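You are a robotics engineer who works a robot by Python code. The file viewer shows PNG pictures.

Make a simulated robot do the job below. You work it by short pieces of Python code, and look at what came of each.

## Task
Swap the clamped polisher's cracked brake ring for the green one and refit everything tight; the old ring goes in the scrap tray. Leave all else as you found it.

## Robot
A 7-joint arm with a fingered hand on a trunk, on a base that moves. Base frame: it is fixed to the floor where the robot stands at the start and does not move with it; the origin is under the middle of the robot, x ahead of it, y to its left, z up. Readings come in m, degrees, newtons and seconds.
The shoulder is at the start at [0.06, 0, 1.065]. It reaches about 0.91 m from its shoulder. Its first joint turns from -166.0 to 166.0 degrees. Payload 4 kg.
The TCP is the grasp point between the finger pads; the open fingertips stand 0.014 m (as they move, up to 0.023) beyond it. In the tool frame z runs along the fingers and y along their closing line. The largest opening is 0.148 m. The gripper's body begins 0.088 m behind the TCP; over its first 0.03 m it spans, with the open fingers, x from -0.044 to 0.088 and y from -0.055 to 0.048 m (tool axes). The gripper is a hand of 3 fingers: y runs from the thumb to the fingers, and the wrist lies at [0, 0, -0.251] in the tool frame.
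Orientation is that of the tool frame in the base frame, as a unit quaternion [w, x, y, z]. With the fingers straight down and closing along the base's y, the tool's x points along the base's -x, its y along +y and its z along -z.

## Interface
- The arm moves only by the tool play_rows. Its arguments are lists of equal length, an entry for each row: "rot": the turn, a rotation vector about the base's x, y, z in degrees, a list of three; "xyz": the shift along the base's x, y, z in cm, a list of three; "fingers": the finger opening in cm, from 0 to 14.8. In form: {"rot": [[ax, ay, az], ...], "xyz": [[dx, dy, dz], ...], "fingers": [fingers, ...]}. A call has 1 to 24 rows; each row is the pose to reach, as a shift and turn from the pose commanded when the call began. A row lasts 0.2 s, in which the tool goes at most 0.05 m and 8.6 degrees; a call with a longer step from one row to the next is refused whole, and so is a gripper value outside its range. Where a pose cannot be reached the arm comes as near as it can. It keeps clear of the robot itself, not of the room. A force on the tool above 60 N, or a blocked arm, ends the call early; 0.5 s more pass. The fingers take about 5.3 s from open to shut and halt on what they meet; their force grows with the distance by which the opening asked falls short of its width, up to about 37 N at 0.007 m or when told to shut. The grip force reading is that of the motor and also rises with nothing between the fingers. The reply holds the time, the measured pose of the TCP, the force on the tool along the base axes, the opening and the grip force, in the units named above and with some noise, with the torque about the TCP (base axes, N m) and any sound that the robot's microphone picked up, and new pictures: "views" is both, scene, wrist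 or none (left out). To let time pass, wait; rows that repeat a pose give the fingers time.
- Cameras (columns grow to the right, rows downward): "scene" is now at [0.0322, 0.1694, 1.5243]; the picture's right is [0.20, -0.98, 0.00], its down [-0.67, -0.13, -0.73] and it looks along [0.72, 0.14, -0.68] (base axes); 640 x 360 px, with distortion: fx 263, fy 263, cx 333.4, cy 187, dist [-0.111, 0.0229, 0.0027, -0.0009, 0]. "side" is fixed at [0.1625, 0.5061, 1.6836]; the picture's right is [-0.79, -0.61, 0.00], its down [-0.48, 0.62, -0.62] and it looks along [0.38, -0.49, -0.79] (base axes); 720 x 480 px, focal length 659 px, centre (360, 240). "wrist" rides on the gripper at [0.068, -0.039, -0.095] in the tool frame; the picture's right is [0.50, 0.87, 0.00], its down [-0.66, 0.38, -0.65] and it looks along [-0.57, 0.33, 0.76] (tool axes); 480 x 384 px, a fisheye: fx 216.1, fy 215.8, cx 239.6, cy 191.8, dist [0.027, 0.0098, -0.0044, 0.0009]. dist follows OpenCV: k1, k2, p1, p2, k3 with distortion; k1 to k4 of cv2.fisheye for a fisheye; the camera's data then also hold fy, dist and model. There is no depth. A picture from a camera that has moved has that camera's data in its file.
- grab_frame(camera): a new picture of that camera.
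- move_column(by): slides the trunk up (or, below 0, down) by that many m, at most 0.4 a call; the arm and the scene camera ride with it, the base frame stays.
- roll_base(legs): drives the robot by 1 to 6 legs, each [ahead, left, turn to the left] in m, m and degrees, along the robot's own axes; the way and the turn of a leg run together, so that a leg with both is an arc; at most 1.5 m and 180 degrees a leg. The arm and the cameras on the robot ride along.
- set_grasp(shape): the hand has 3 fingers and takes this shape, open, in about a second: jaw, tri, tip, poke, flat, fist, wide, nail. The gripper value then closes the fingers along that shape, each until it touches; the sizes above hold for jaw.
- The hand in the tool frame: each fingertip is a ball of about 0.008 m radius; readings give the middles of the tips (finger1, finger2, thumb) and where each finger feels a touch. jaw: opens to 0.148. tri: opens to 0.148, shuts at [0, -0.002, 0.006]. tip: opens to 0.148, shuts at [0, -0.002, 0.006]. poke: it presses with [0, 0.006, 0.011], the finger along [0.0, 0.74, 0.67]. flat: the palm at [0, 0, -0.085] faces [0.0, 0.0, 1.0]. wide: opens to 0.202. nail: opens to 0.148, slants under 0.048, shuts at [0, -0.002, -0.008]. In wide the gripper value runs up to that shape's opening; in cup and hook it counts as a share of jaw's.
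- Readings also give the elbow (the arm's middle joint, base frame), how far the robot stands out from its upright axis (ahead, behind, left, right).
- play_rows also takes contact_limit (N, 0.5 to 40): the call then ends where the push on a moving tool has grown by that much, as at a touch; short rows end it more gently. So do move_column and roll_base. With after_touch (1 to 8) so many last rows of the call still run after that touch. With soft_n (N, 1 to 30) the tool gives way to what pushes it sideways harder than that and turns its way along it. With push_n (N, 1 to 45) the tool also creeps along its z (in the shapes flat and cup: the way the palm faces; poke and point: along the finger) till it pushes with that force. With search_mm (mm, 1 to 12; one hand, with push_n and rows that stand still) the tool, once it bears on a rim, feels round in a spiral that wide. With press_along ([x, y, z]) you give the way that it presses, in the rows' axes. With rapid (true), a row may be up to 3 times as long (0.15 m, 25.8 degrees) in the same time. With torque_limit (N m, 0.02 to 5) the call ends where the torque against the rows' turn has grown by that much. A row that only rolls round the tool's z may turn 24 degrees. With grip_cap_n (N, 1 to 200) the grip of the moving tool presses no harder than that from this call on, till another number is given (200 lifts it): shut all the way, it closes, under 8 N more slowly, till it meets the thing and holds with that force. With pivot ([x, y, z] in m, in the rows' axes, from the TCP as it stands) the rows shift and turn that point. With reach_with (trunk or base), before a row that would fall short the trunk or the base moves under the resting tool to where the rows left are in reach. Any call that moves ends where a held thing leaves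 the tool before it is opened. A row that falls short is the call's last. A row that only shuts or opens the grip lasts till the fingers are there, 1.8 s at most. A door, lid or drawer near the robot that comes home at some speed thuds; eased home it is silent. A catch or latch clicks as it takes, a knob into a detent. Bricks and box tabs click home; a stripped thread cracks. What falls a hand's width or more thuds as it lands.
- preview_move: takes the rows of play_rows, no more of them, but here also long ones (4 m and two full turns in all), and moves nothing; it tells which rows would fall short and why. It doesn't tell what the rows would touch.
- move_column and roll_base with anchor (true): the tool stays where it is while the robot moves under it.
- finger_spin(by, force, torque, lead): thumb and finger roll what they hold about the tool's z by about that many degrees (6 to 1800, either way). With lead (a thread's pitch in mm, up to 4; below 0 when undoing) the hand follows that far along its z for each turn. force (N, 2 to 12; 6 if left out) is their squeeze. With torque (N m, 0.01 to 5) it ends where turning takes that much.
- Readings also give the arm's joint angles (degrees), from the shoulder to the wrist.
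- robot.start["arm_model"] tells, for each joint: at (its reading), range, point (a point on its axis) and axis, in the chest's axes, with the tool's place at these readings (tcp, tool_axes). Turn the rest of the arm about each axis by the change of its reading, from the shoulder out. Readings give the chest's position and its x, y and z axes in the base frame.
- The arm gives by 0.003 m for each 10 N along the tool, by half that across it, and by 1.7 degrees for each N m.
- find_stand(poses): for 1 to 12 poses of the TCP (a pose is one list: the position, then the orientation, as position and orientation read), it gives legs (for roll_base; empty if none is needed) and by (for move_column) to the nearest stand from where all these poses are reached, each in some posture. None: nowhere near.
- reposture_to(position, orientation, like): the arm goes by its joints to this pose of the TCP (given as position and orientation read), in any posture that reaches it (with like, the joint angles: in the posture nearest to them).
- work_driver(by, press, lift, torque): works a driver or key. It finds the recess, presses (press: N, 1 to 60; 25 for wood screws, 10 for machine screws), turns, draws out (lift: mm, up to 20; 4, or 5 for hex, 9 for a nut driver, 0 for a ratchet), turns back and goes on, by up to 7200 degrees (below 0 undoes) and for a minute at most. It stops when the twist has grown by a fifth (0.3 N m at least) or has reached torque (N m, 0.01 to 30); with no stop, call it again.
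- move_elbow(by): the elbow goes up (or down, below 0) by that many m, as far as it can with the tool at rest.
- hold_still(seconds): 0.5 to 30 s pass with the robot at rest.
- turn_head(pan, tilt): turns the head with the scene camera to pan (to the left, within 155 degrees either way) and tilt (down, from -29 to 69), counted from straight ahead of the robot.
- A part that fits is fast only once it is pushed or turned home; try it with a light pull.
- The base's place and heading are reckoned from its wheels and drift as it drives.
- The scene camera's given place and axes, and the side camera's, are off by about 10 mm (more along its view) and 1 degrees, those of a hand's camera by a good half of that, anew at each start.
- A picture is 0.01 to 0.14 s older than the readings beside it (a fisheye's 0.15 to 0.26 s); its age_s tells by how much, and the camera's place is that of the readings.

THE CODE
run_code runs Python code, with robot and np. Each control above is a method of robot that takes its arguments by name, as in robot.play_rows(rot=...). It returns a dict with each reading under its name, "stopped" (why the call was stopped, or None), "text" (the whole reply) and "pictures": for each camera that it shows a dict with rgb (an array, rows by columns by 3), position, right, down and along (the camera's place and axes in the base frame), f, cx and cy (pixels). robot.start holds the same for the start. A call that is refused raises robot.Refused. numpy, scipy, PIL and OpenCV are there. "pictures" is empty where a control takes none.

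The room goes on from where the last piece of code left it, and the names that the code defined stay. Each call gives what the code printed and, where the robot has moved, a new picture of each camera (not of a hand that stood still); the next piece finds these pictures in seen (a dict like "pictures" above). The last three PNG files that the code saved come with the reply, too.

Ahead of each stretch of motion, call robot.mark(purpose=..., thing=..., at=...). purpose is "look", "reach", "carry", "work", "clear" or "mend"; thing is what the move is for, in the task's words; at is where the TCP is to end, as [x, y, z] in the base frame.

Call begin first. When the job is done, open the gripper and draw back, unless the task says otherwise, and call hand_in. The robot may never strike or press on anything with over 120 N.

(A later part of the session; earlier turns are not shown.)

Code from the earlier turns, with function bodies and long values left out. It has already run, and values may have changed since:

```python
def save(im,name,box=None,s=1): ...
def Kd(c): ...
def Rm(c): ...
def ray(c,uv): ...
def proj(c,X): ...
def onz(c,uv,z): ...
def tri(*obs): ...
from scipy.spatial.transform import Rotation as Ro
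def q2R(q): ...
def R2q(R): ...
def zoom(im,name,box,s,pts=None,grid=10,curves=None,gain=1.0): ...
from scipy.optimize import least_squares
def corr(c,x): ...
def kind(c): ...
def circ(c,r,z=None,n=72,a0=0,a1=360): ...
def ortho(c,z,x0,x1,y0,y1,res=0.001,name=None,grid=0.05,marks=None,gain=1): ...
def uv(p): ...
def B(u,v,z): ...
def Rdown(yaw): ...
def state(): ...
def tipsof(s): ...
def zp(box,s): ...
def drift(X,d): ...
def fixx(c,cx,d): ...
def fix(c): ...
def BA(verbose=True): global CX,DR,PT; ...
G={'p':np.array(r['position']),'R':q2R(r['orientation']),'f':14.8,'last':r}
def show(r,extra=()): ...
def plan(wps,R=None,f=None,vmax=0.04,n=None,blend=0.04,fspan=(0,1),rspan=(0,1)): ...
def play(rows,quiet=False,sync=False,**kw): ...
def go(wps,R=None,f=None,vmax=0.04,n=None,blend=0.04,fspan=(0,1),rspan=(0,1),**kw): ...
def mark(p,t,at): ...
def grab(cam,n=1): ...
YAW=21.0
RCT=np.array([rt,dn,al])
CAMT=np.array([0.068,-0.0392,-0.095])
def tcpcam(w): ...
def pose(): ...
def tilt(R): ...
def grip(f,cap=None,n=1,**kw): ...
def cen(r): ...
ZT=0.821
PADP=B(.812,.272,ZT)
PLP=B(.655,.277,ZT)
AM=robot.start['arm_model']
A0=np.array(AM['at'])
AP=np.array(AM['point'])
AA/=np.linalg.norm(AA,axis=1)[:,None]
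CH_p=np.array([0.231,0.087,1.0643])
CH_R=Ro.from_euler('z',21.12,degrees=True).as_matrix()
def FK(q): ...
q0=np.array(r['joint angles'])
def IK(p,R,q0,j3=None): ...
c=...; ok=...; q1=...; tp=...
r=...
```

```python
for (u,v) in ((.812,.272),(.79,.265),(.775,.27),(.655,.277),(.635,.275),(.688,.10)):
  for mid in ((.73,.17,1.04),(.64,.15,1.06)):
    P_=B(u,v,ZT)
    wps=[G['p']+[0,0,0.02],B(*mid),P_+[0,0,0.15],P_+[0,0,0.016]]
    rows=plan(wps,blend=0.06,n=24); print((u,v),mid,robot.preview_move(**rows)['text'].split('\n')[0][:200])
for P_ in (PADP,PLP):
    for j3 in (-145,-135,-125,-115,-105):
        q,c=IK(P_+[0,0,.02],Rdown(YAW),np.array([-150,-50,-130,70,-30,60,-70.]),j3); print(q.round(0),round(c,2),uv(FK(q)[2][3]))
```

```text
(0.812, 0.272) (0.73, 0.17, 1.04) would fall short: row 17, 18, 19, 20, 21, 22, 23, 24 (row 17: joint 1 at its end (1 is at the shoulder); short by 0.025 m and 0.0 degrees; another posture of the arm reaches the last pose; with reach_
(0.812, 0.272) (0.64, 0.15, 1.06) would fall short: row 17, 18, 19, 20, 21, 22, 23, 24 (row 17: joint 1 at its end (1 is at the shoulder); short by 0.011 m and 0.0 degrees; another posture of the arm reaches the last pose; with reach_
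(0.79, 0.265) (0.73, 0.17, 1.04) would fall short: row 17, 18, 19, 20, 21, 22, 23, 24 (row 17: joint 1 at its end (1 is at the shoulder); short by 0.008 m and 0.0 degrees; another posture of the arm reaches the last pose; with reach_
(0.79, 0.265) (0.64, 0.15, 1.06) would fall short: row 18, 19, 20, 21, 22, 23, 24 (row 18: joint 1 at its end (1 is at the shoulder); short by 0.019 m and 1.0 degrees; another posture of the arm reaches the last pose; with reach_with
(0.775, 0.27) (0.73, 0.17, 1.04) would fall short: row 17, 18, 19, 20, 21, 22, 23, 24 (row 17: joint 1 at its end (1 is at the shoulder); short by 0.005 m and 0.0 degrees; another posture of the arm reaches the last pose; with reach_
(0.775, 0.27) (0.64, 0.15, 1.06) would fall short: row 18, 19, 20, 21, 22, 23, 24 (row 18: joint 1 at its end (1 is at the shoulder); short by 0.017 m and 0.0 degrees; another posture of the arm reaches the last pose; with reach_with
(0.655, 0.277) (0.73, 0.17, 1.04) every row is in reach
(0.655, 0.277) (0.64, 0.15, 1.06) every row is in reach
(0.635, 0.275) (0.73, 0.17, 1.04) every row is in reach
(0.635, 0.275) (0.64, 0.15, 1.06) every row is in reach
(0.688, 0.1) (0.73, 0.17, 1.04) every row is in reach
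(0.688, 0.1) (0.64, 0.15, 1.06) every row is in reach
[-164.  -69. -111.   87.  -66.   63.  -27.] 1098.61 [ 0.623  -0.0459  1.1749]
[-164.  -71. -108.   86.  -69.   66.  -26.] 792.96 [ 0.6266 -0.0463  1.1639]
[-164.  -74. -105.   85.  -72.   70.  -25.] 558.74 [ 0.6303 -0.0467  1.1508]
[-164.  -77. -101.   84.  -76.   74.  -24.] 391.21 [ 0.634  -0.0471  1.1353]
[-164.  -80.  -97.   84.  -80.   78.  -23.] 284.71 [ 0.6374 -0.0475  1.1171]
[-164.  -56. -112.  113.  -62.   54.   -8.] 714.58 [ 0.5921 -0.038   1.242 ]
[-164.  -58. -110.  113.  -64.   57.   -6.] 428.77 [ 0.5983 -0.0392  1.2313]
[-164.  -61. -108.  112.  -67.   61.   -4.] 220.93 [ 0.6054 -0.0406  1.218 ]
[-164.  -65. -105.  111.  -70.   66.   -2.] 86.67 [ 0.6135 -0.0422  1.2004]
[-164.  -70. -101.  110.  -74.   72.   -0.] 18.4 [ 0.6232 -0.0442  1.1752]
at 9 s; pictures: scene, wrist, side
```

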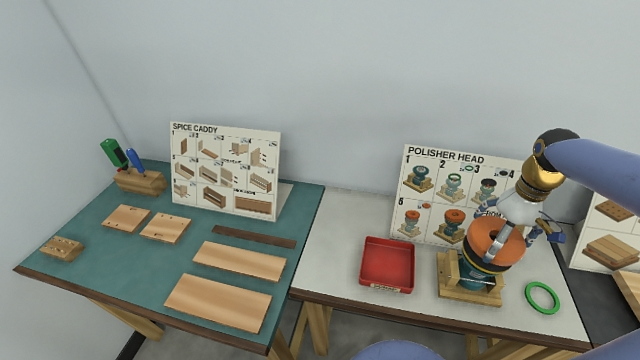

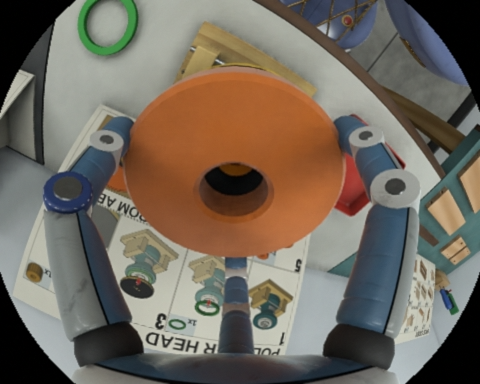

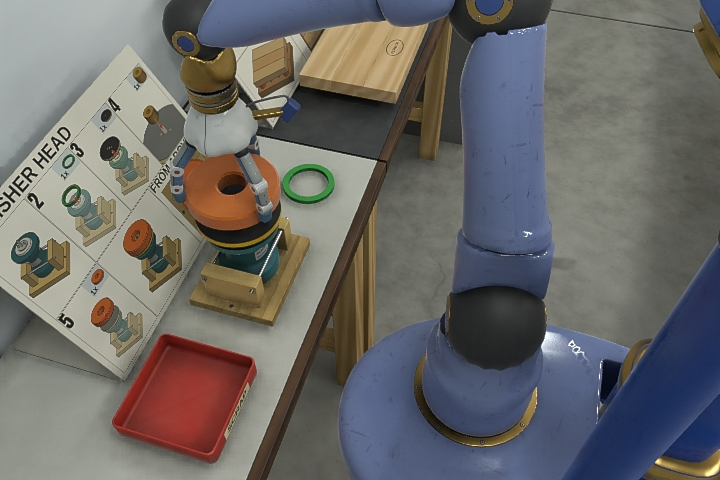

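```python
mark('carry','foam pad',PADP+[0,0,0.0225])
r=go([G['p']+[0,0,0.04],B(.655,.05,1.09)],blend=0.04); q0=np.array(r['joint angles']); print(q0)
ok=False
for tp,j3 in ((B(.77,.255,1.03),-15),(B(.74,.22,1.06),-20),(B(.70,.17,1.08),-30)):
    q1,c=IK(tp,Rdown(YAW),np.array([-30,25,0,90,0,75,-90.]),j3)
    print([(uv(FK(q0+(q1-q0)*t)[0]),tilt(FK(q0+(q1-q0)*t)[1]).round()) for t in (.25,.5,.75)])
    try:
        r=robot.reposture_to(position=tp.tolist(),orientation=R2q(Rdown(YAW)),like=q1.tolist()); ok=True; break
    except robot.Refused as e: print(uv(tp),e)
if ok:
    print(uv(tp)); show(r,('joint angles','chest position'))
    G['p']=tp.copy(); G['R']=Rdown(YAW)
    if not r['stopped'] and r['opening']>0.12:
        rows=plan([PADP+[0,0,0.13],PADP+[0,0,0.0225+0.010]],blend=0.06); pv=robot.preview_move(**rows)['text']; print(pv)
        if pv.startswith('every'):
            r=play(rows); print(r['joint angles'])
```

```text
stopped None; position [0.5973, 0.2716, 1.0924]; orientation [0.0, -0.183, 0.983, 0.0]; ft_force [0.1, 0.1, -1.3]; torque [-0.02, -0.01, 0.0]; opening 0.1289; gripper_force 30.2; fingertips [[0.0589, 0.0347, 0.0083], [-0.063, 0.0365, 0.0076], [0.0, -0.0697, 0.0066]]; 
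  >> touch: [[0.0537, 0.0329, 0.0087], [-0.0597, 0.033, 0.0075], [-0.0006, -0.0659, 0.005]]
  >> joints allow a turn about the tool's z of: [250.0, -150.0]
  cmd [0.5979 0.2721 1.09  ]
[-93.   -7.5 -80.5 107.7  -7.8  73.7 -75.2]
[(array([0.6875, 0.0979, 1.1294]), array([-1., -8., -1.])), (array([0.7176, 0.1555, 1.1258]), array([ -3., -11.,   0.])), (array([0.7461, 0.2103, 1.0864]), array([-3., -8.,  1.]))]
[0.77  0.255 1.03 ]
stopped None; position [0.6355, 0.5032, 1.0302]; orientation [-0.001, -0.183, 0.983, -0.001]; ft_force [-0.5, 0.4, -0.6]; torque [0.0, 0.01, -0.03]; opening 0.1286; gripper_force 30.0; fingertips [[0.0589, 0.0347, 0.0083], [-0.063, 0.0365, 0.0076], [0.0, -0.0697, 0.0066]]; joint angles [-35.8, 32.0, -13.1, 74.3, 7.1, 74.7, -67.2]; chest position [0.2305, 0.0875, 1.0647]; 
  >> touch: [[0.0546, 0.0333, 0.0088], [-0.0604, 0.0337, 0.0069], [-0.0015, -0.0644, 0.004]]
every row is in reach
fingertips at the last pose, as now bent (base frame): [[0.602, 0.545, 0.846], [0.715, 0.591, 0.847], [0.694, 0.469, 0.847]]
stopped None; position [0.6711, 0.5332, 0.8521]; orientation [-0.001, -0.183, 0.983, 0.0]; ft_force [0.7, 0.1, -0.2]; torque [0.02, 0.01, -0.02]; opening 0.1285; gripper_force 29.6; fingertips [[0.0589, 0.0347, 0.0083], [-0.063, 0.0365, 0.0076], [0.0, -0.0697, 0.0066]]; 
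  >> touch: [[0.0555, 0.0329, 0.0081], [-0.0597, 0.0325, 0.0073], [-0.0013, -0.0651, 0.0042]]
  >> joints allow a turn about the tool's z of: [270.0, -140.0]
  cmd [0.6691 0.5345 0.8535]
[-32.2, 50.9, -9.5, 73.0, 8.8, 56.9, -68.6]
at 15 s; pictures: scene, wrist, side
```

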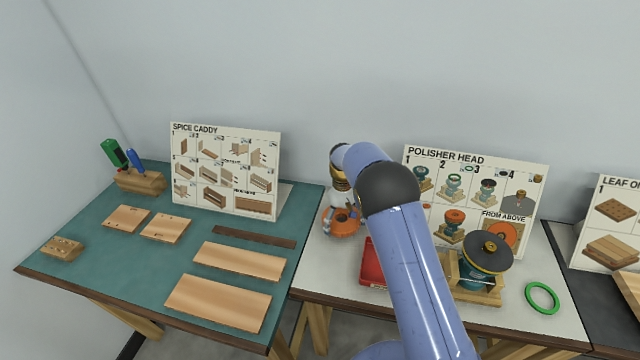

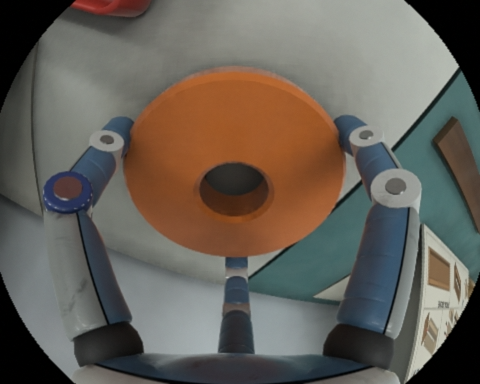

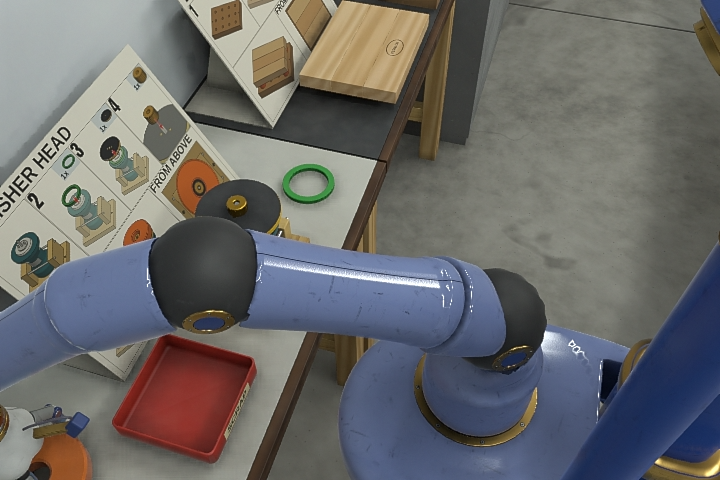

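```python
def lin(d,n,f=None):
    f=G['f'] if f is None else f
    return dict(rot=[[0,0,0]]*n,xyz=[(np.array(d)*100*(i+1)/n).tolist() for i in range(n)],fingers=[f]*n)
def down(dz,n,lim,**kw):
    p0=G['p'].copy(); r=play(lin([0,0,-dz],n),contact_limit=lim,**kw)
    if r['stopped']: G['p'][:2]=p0[:2]; G['p'][2]=(G['p'][2]+pose()[0][2])/2
    return r
r=down(0.016,8,3); print(G['p'])
if r['stopped']:
    PADSET=G['p'].copy()
    mark('clear','foam pad',G['p'])
    r=grip(14.6)
S3=grab('side',6); C3=grab('scene',6); W3=grab('wrist',4)
nt=PT['nuttop']
for c,box,s,nm in ((S3,(185,170,290,240),12,'a.png'),(C3,(455,222,525,285),16,'b.png')):
    F=fix(c); zoom(c,nm,box,s,curves=[proj(F,circ(nt,.013,.9945,n=24)),proj(F,circ(nt,.013,.978,n=24)),proj(F,circ(nt,.061,.978))],gain=1.3)
```

```text
stopped stopped in row 7: the force on the tool changed by as much as was asked; the commanded pose now lies on the row's line, as far along as the tool got; position [0.6683, 0.5343, 0.844]; orientation [-0.001, -0.183, 0.983, -0.001]; ft_force [-0.2, 0.0, 1.6]; torque [-0.01, 0.0, 0.0]; opening 0.1282; gripper_force 30.1; fingertips [[0.0589, 0.0347, 0.0083], [-0.063, 0.0365, 0.0076], [0.0, -0.0697, 0.0066]]; 
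  >> touch: [[0.0554, 0.0333, 0.0076], [-0.0593, 0.0327, 0.0071], [-0.0005, -0.0654, 0.0045]]
  >> joints allow a turn about the tool's z of: [270.0, -140.0]
  >> stopped in row 7: the force on the tool changed by as much as was asked; the commanded pose now lies on the row's line, as far along as the tool got
  cmd [0.6683 0.5343 0.844 ]
[0.6691 0.5345 0.8433]
stopped None; position [0.6682, 0.5344, 0.8436]; orientation [-0.001, -0.183, 0.983, 0.0]; ft_force [-0.5, -0.2, 0.0]; torque [0.01, -0.01, 0.04]; opening 0.1466; gripper_force 0.0; fingertips [[0.07, 0.0402, 0.0062], [-0.0701, 0.0413, 0.0063], [-0.0004, -0.0813, 0.0058]]; 
  >> mean force: [0.09, -0.17, 0.6]
  >> joints allow a turn about the tool's z of: [270.0, -140.0]
  cmd [0.6691 0.5345 0.8433]
at 19 s; pictures: scene, wrist, side, a.png, b.png
```

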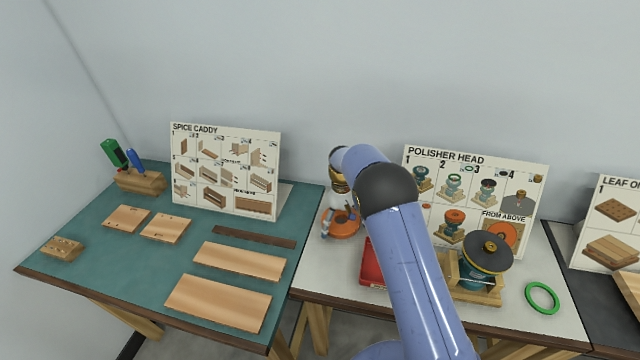

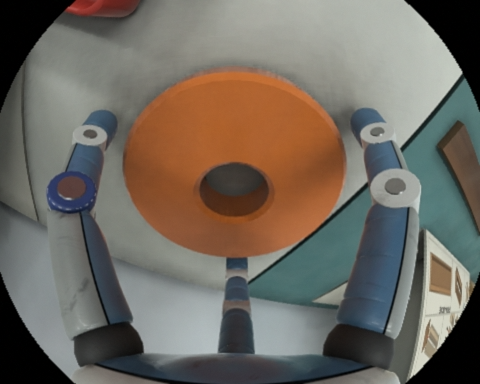

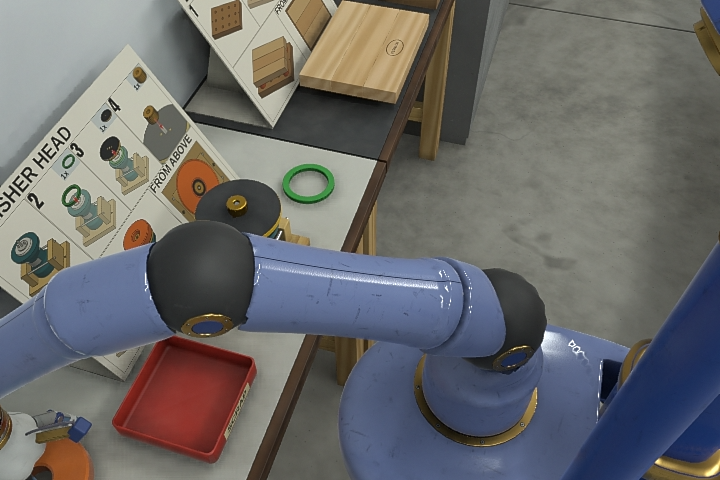

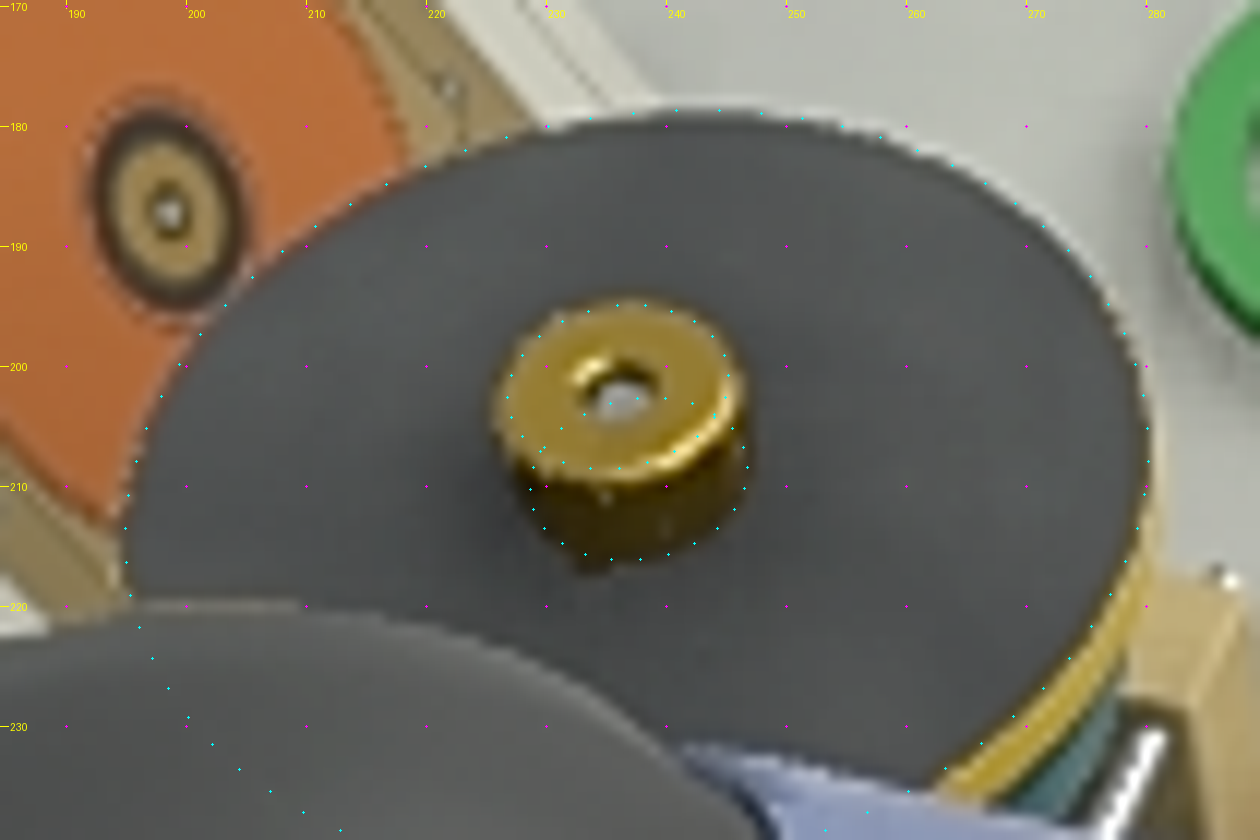

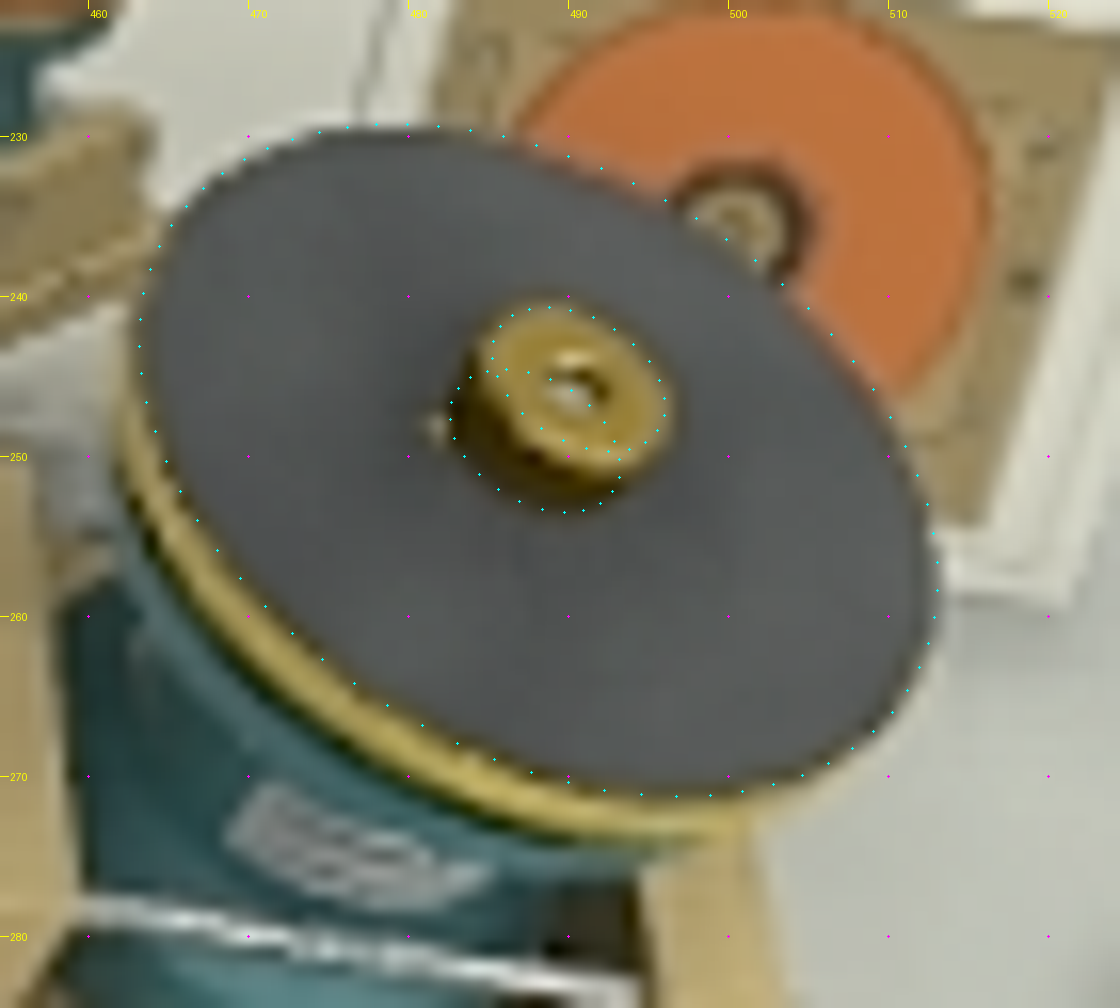

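```python
AX=np.array([0.6915,0.118,0])
mark('reach','brass nut',AX+[0,0,1.025])
r=robot.set_grasp(shape='tip'); show(r); G['f']=14.8
rows=plan([G['p']+[0,0,0.13],B(.73,.17,1.05),AX+[0,0,1.07],AX+[0,0,1.025]],f=4.6,blend=0.06,fspan=(0.2,1),n=20)
pv=robot.preview_move(**rows)['text']; print(pv)
if pv.startswith('every'):
    r=play(rows); print(r['joint angles'],cen(r))
```

```text
stopped None; position [0.6682, 0.5344, 0.8436]; orientation [-0.001, -0.183, 0.983, 0.0]; ft_force [-0.2, -0.5, 1.0]; torque [0.01, 0.04, -0.05]; opening 0.1471; gripper_force 0.0; fingertips [[0.0714, 0.0406, 0.0055], [-0.0716, 0.0409, 0.0055], [0.0007, -0.0821, 0.0058]]; 
every row is in reach
fingertips at the last pose, as now bent (base frame): [[0.61, 0.131, 1.019], [0.743, 0.182, 1.019], [0.721, 0.041, 1.019]]
stopped None; position [0.6896, 0.1184, 1.0234]; orientation [-0.001, -0.183, 0.983, 0.0]; ft_force [-0.1, 0.4, -0.5]; torque [0.02, -0.01, 0.06]; opening 0.0467; gripper_force 0.1; fingertips [[0.0248, 0.0147, 0.0052], [-0.0246, 0.0146, 0.005], [-0.0001, -0.0279, 0.0049]]; 
  >> joints allow a turn about the tool's z of: [340.0, -60.0]
  cmd [0.6915 0.118  1.025 ]
[-4.2, 11.9, -27.3, 106.1, 6.1, 63.5, -115.3] (array([0.0001, 0.0005]), np.float64(0.028444438557961714), np.float64(0.005033333333333333))
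at 24 s; pictures: scene, wrist, side
```

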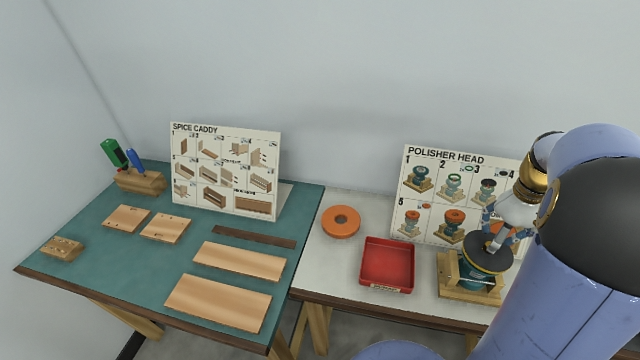

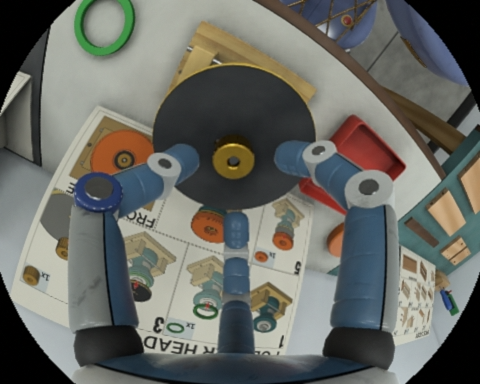

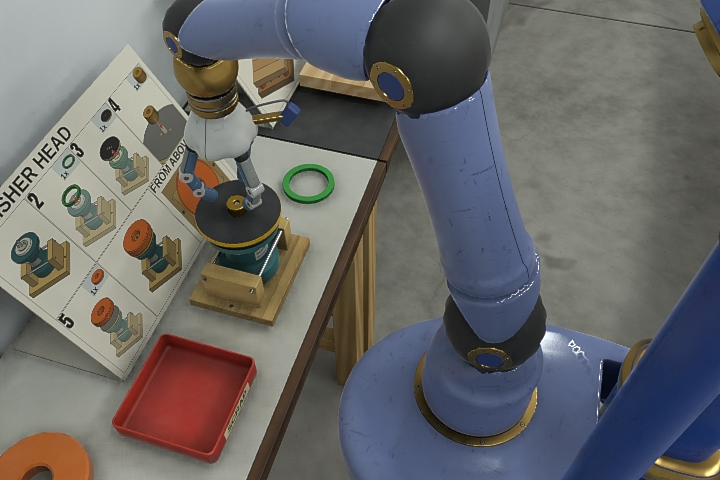

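```python
def wcam(n=4,p=None,R=None):
    # wrist picture with the commanded pose (less noisy than the readings)
    w=grab('wrist',n); p=G['p'] if p is None else p; R=G['R'] if R is None else R
    w['meas']=tcpcam(w)[0]
    w['position']=p+R@CAMT; w['right'],w['down'],w['along']=RCT@R.T; w['tcp']=p.copy(); return w
W4=wcam(6); S4=grab('side',6); print(W4['meas'])
F=fix(W4)
zoom(W4,'a.png',(150,100,320,250),8,gain=1.5,pts=proj(F,G['p']+np.array(r['fingertips'])@G['R'].T),curves=[proj(F,circ(AX,.014,.9945,n=24)),proj(F,circ(AX,.014,.978,n=24)),proj(F,circ(AX,.061,.978))])
zoom(S4,'b.png',(175,140,290,260),10,gain=1.3,pts=proj(fix(S4),G['p']+np.array(r['fingertips'])@G['R'].T))
```

```text
[0.6893 0.1195 1.0244]
at 24 s; pictures: a.png, b.png
```

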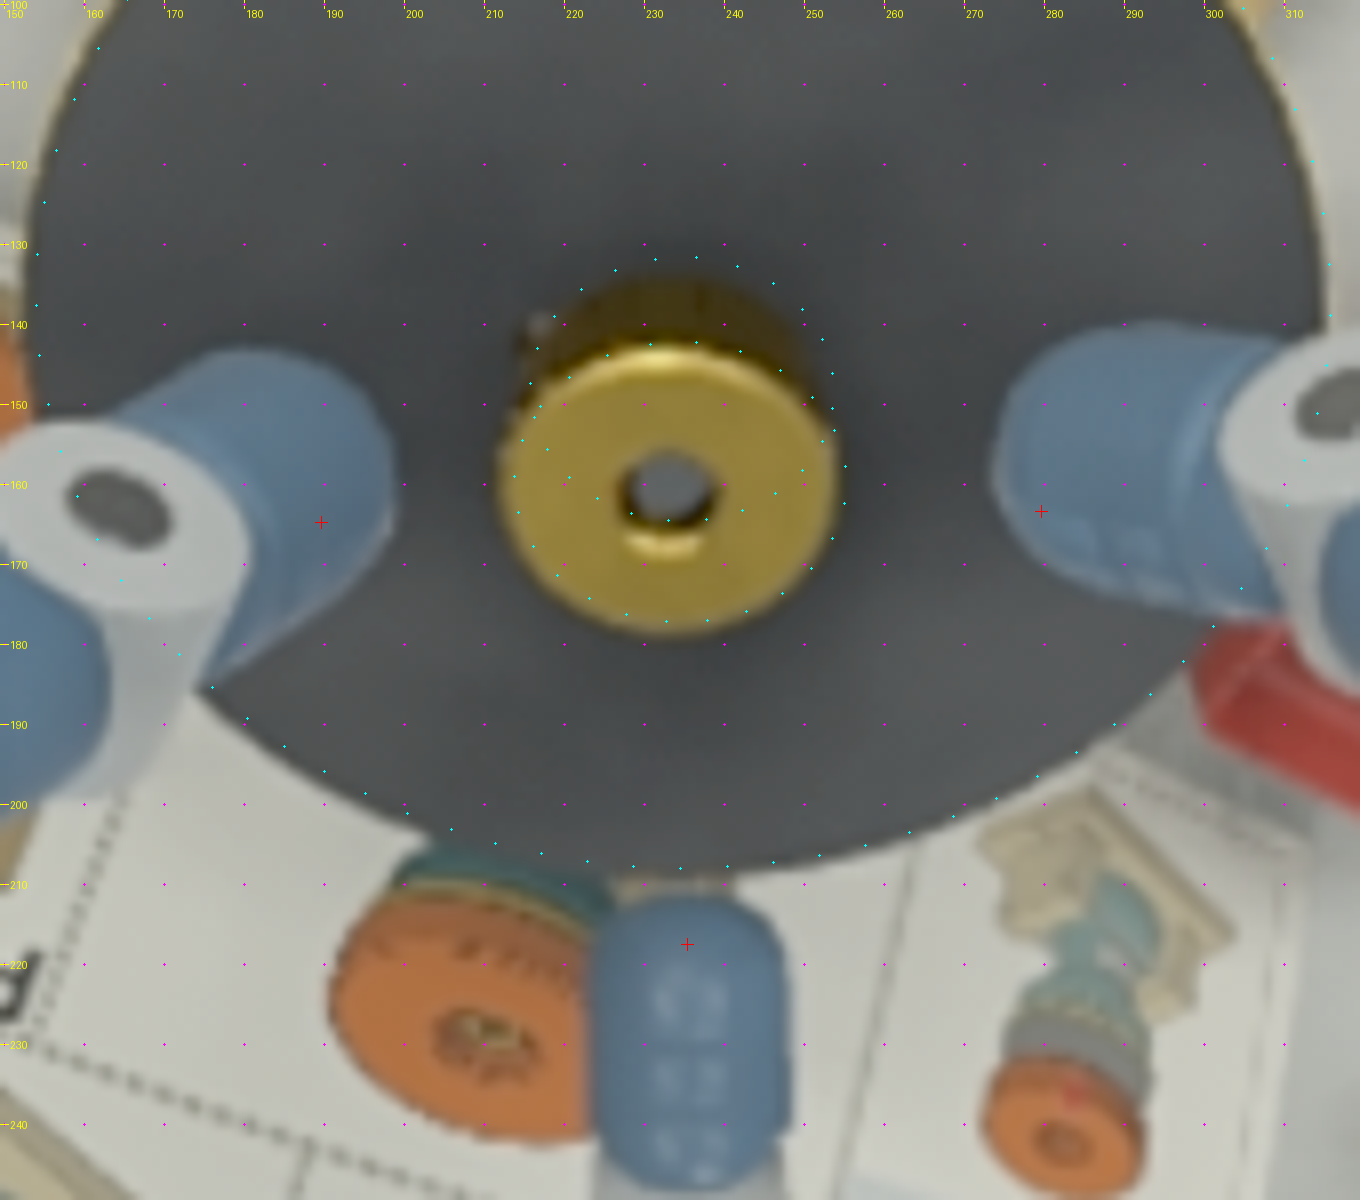

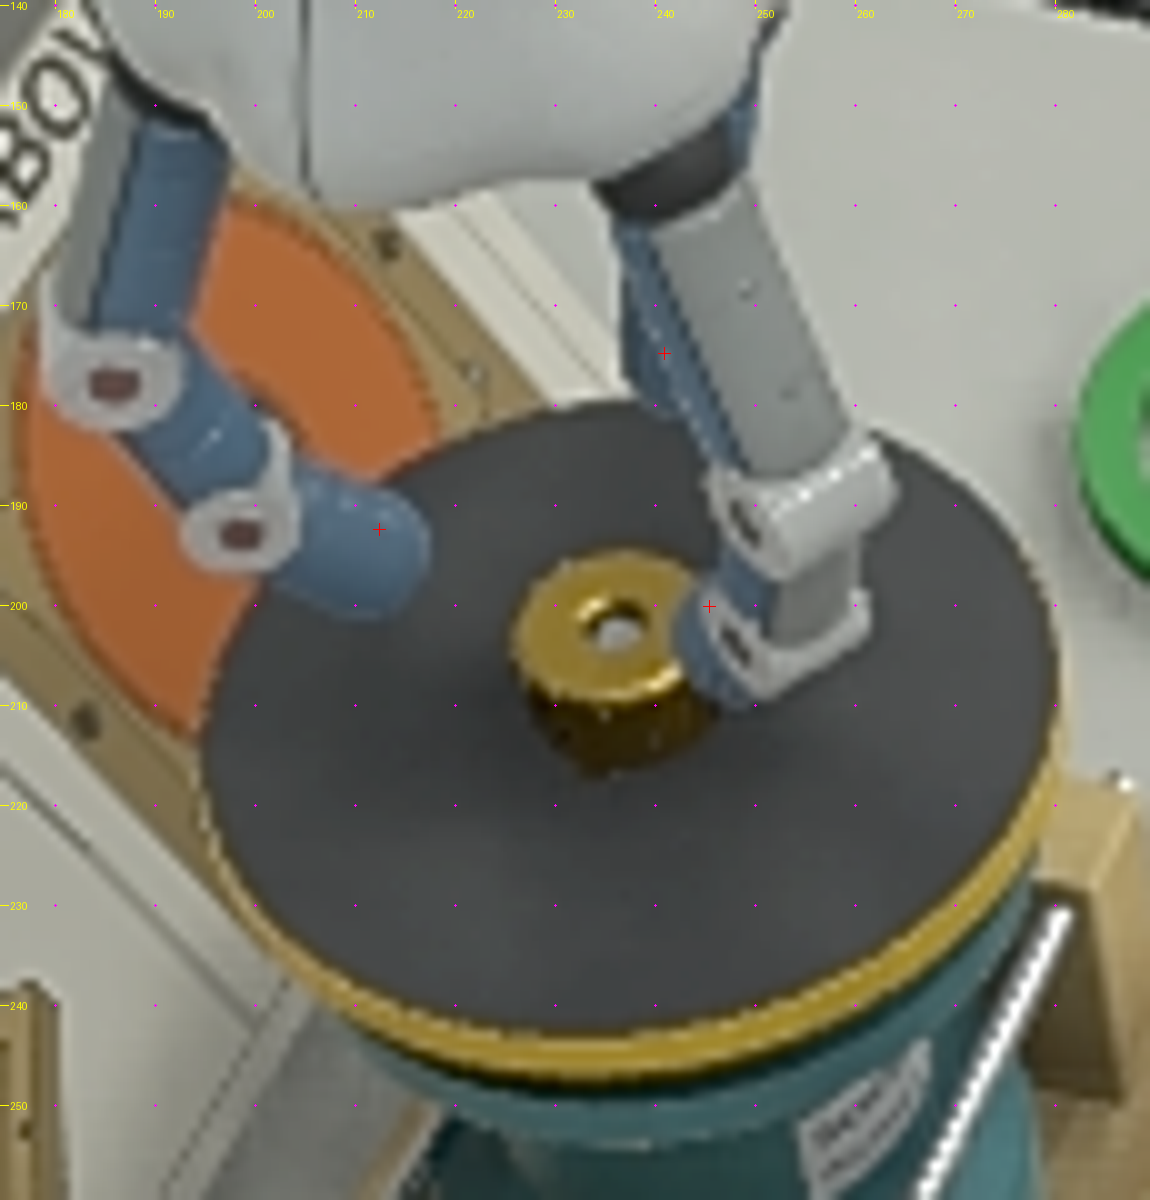

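```python
AX=np.array([0.6932,0.1178,0])
mark('reach','brass nut',AX+[0,0,0.9925])
r=go([AX+[0,0,1.005],AX+[0,0,0.9925]],f=3.9,vmax=0.015,blend=0.01)
W5=wcam(4); NUTZ=0.9925
if not r['stopped'] and abs(r['ft_force'][2])<3:
    mark('work','brass nut',AX+[0,0,0.9945])
    r=robot.finger_spin(by=-720,force=8,lead=-1.0); show(r); print(cen(r))
    W6=grab('wrist',4); S6=grab('side',4); print(tcpcam(W6)[0],W5['meas'])
    zoom(W5,'a.png',(180,130,300,250),8,gain=1.5); zoom(W6,'b.png',(180,130,300,250),8,gain=1.5)
```

```text
stopped None; position [0.6924, 0.1186, 0.9934]; orientation [-0.001, -0.183, 0.983, 0.0]; ft_force [-0.5, -0.2, -0.3]; torque [-0.02, 0.0, -0.01]; opening 0.0378; gripper_force 0.0; fingertips [[0.0229, 0.0145, 0.006], [-0.0224, 0.0126, 0.006], [0.0, -0.0271, 0.0062]]; 
  >> joints allow a turn about the tool's z of: [340.0, -60.0]
  cmd [0.6932 0.1178 0.9925]
stopped None; position [0.6917, 0.117, 0.9942]; orientation [-0.003, -0.186, 0.982, 0.0]; ft_force [0.4, 0.2, 0.5]; torque [0.01, 0.01, -0.01]; opening 0.0312; gripper_force 0.0; fingertips [[0.0193, 0.0132, 0.0062], [-0.0207, 0.0118, 0.0061], [-0.0002, -0.0251, 0.0056]]; 
  >> mean force: [-0.13, 0.02, -0.06]
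  >> fingers rolled: -720.0
  >> strokes: 5
(array([-0.0002, -0.001 ]), np.float64(0.024128627187504824), np.float64(0.005966666666666666))
[0.6914 0.1173 0.9936] [0.6923 0.1179 0.9927]
at 74 s; pictures: scene, wrist, side, a.png, b.png
```

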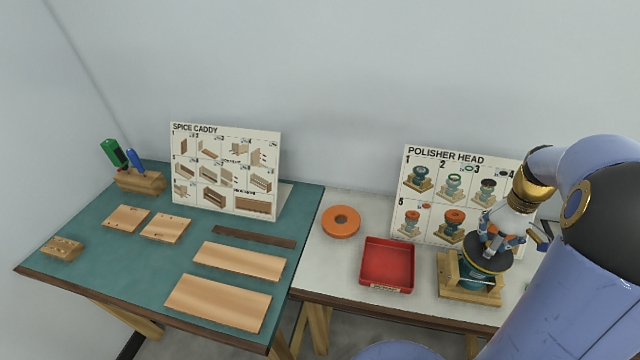

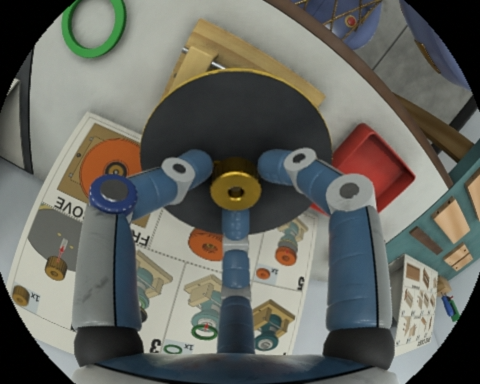

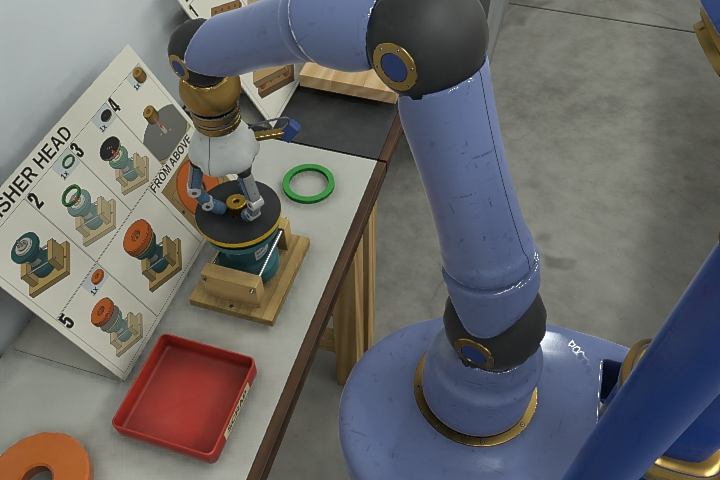

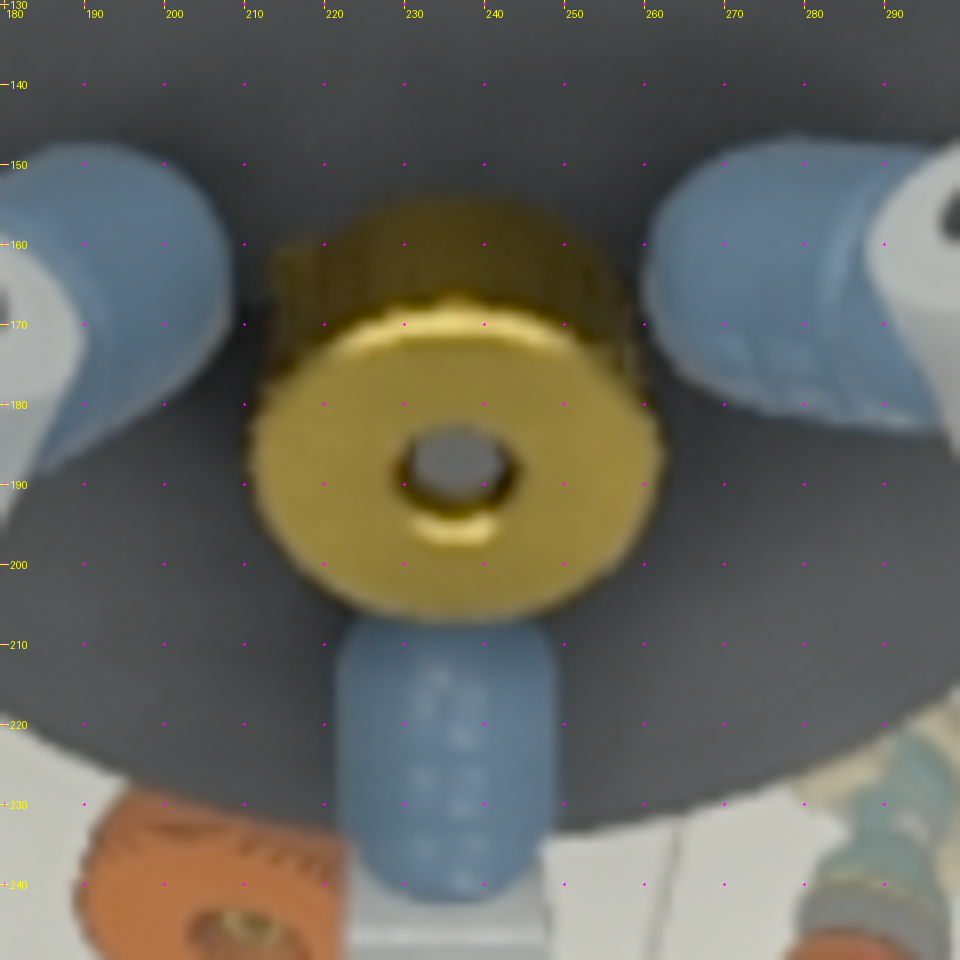

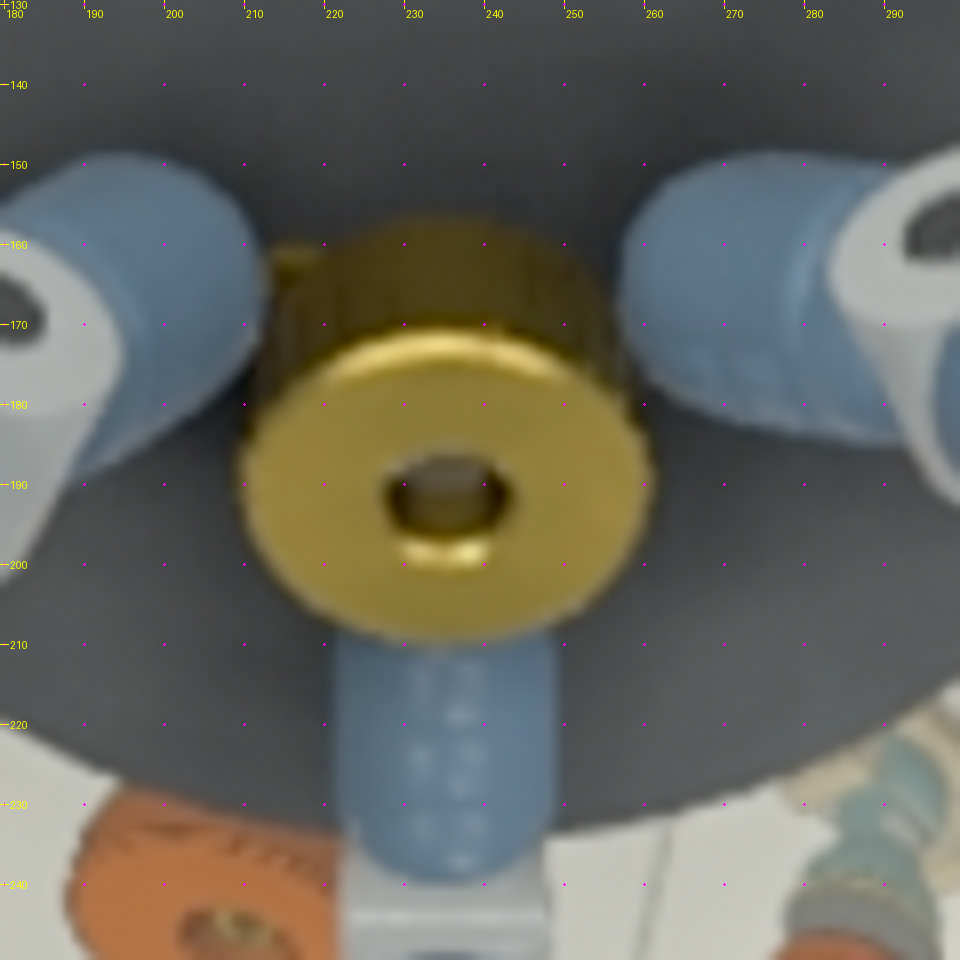

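```python
mark('work','brass nut',AX+[0,0,1.001])
r=robot.finger_spin(by=-1800,force=8,lead=-1.3); show(r); print(cen(r),r['joint angles'])
W7=grab('wrist',4); S7=grab('side',4); print(tcpcam(W7)[0],tilt(tcpcam(W7)[1]))
zoom(W7,'a.png',(180,130,300,250),8,gain=1.5); zoom(S7,'b.png',(175,140,290,260),8,gain=1.3)
```

```text
stopped it has come off its thread and is still held; position [0.6918, 0.1162, 1.0012]; orientation [-0.005, 0.738, 0.675, -0.004]; ft_force [-0.4, 0.6, -1.9]; torque [0.0, -0.01, 0.0]; opening 0.0254; gripper_force 25.9; fingertips [[0.0173, 0.0085, 0.005], [-0.0148, 0.0086, 0.0044], [0.0001, -0.0176, 0.0044]]; 
  >> touch: [[0.0123, 0.0075, 0.0045], [-0.0104, 0.007, 0.0055], [0.0002, -0.0132, 0.0032]]
  >> fingers rolled: -843.0
  >> strokes: 9
  >> stopped: it has come off its thread and is still held
(array([0.0012, 0.0004]), np.float64(0.01801149796377575), np.float64(0.0046)) [9.3, 13.2, -12.4, 107.5, 3.4, 60.3, 3.2]
[0.691  0.117  1.0014] [  -0.5946    0.6462 -116.184 ]
at 154 s; pictures: scene, wrist, side, a.png, b.png
```

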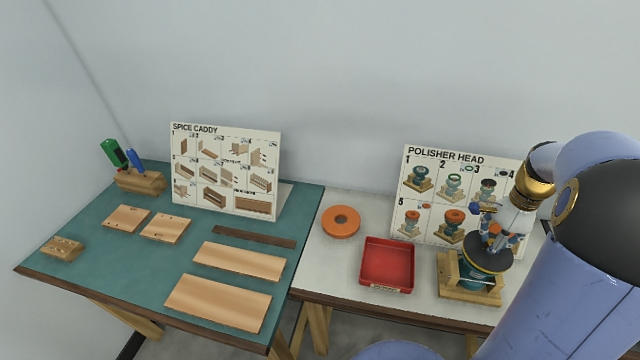

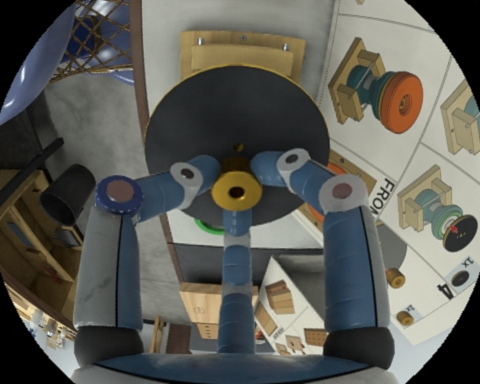

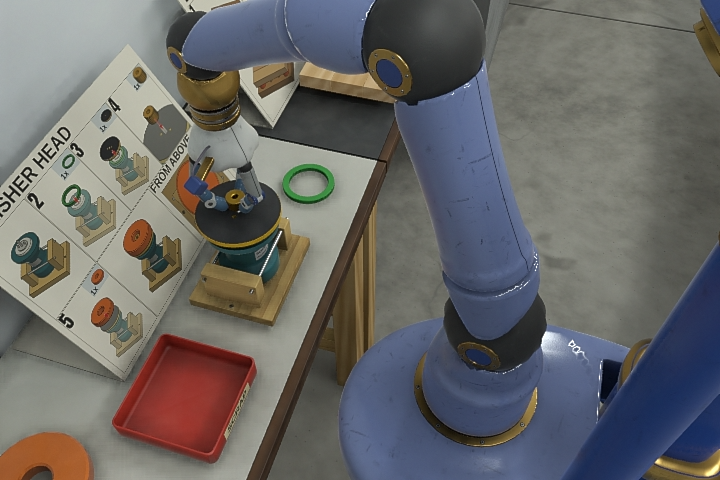

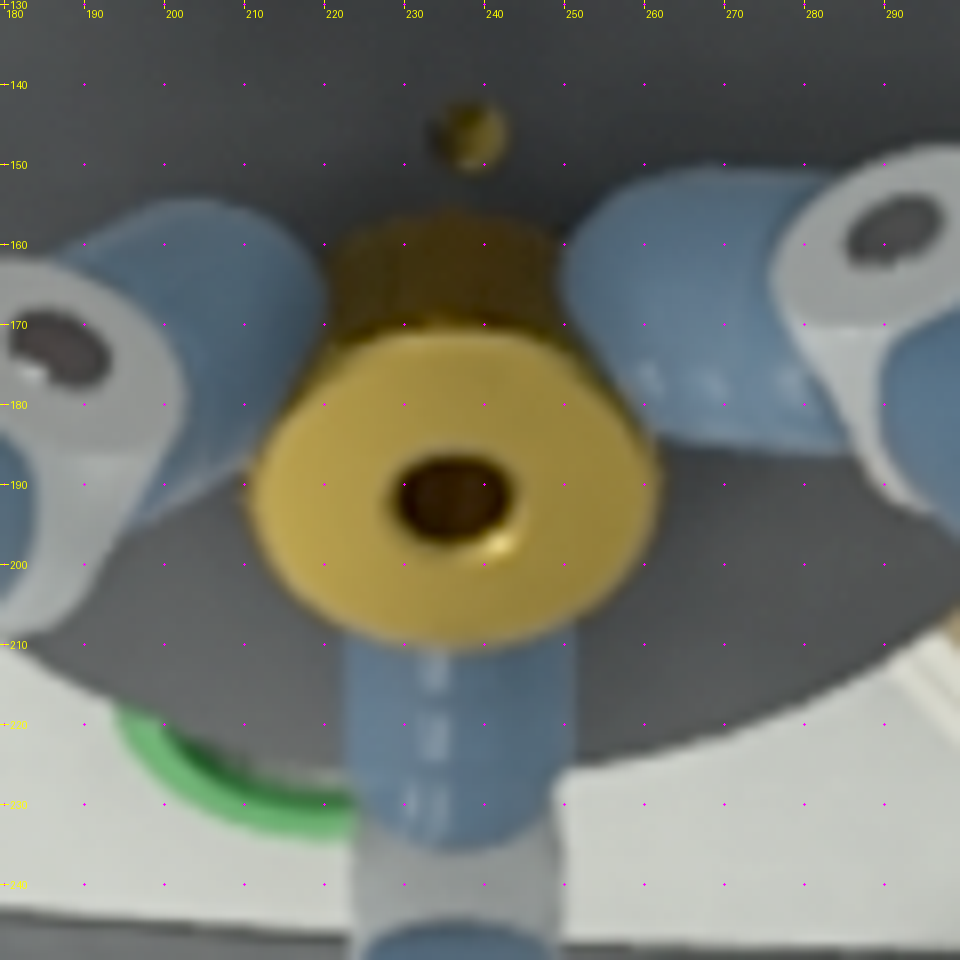

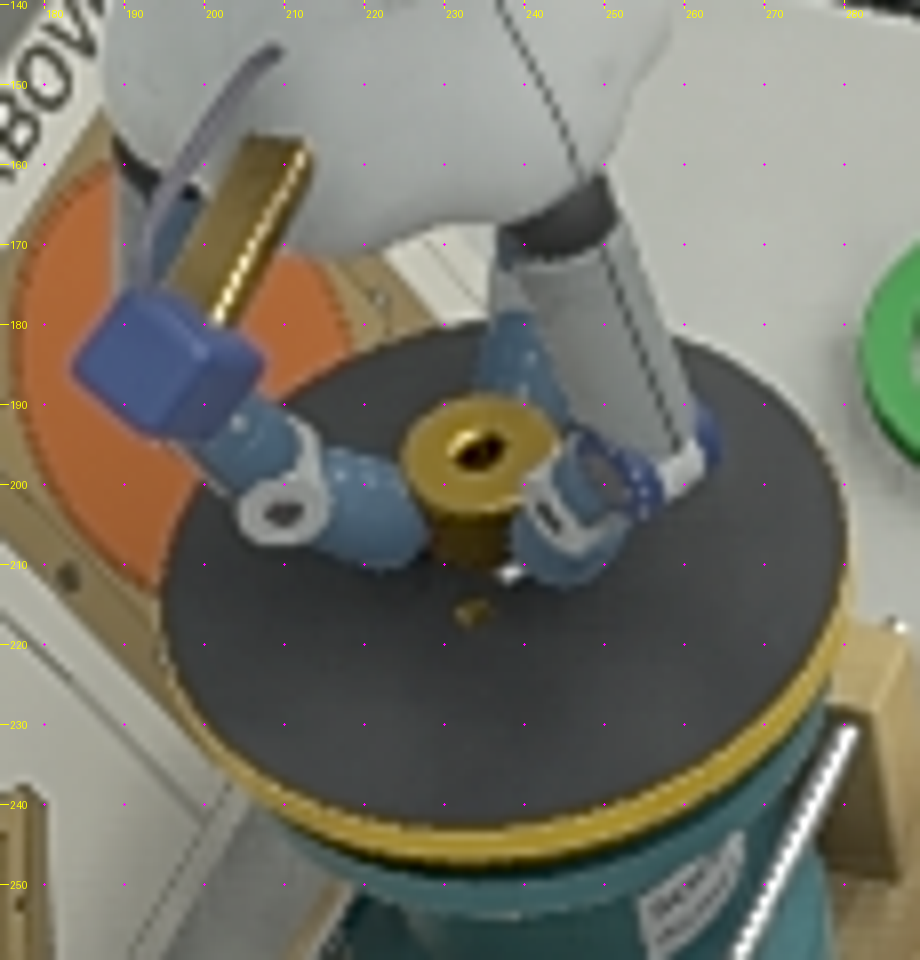

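```python
def sync(r):
    p,R=pose(); G['p']=(p+np.array(r['position']))/2
    G['R']=Ro.from_matrix([R,q2R(r['orientation'])]).mean().as_matrix()
sync(r); G['f']=1.9; NUTOFF=(G['p'].copy(),G['R'].copy())
Y2=-95.2
NUTP=B(.61,-.415,ZT)
mark('carry','brass nut',NUTP+[0,0,0.013])
r=go([G['p']+[0,0,0.02]],vmax=0.008,contact_limit=8,grip_cap_n=20)
if not r['stopped']:
    sync(r); print(G['p'],tilt(G['R']))
    W8=grab('wrist',4); S8=grab('side',4)
    zoom(W8,'a.png',(180,110,300,230),8,gain=1.5); zoom(S8,'b.png',(175,140,290,260),8,gain=1.3)
    rows=plan([G['p']+[0,0,0.015],B(.635,-.34,1.03),NUTP+[0,0,0.10],NUTP+[0,0,0.024]],Rdown(Y2),blend=0.05)
    pv=robot.preview_move(**rows)['text']; print(pv)
    if pv.startswith('every') and r['opening']>0.02:
        r=play(rows); print(r['joint angles'],cen(r))
```

```text
stopped None; position [0.6927, 0.1178, 1.0218]; orientation [-0.005, 0.738, 0.675, -0.004]; ft_force [-0.5, 0.5, -1.0]; torque [-0.01, 0.01, -0.03]; opening 0.0249; gripper_force 20.0; fingertips [[0.0158, 0.0097, 0.005], [-0.016, 0.0095, 0.0051], [-0.0005, -0.0184, 0.0037]]; 
  >> touch: [[0.0114, 0.0067, 0.0051], [-0.0119, 0.006, 0.0052], [-0.0001, -0.0125, 0.0051]]
  >> joints allow a turn about the tool's z of: [220.0, -180.0]
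  cmd [0.6914 0.1166 1.0213]
[0.6932 0.1175 1.0218] [  -0.6026    0.692  -116.1371]
every row is in reach
fingertips at the last pose, as now bent (base frame): [[0.725, -0.165, 0.84], [0.721, -0.197, 0.84], [0.696, -0.179, 0.84]]
stopped None; position [0.7143, -0.1811, 0.8459]; orientation [0.0, 0.738, 0.675, 0.0]; ft_force [0.8, -0.2, -0.7]; torque [0.0, 0.01, 0.04]; opening 0.0251; gripper_force 20.0; fingertips [[0.0169, 0.0085, 0.0051], [-0.0156, 0.0093, 0.005], [-0.0005, -0.0184, 0.0037]]; 
  >> touch: [[0.0115, 0.0063, 0.0058], [-0.0106, 0.0068, 0.0054], [0.0008, -0.0133, 0.0045]]
  >> joints allow a turn about the tool's z of: [240.0, -180.0]
  cmd [ 0.7155 -0.1801  0.845 ]
[43.5, 43.7, -16.9, 90.1, 15.5, 48.5, -40.1] (array([0.0004, 0.0001]), np.float64(0.018497701874637368), np.float64(0.004600000000000001))
at 159 s; pictures: scene, wrist, side, a.png, b.png
```

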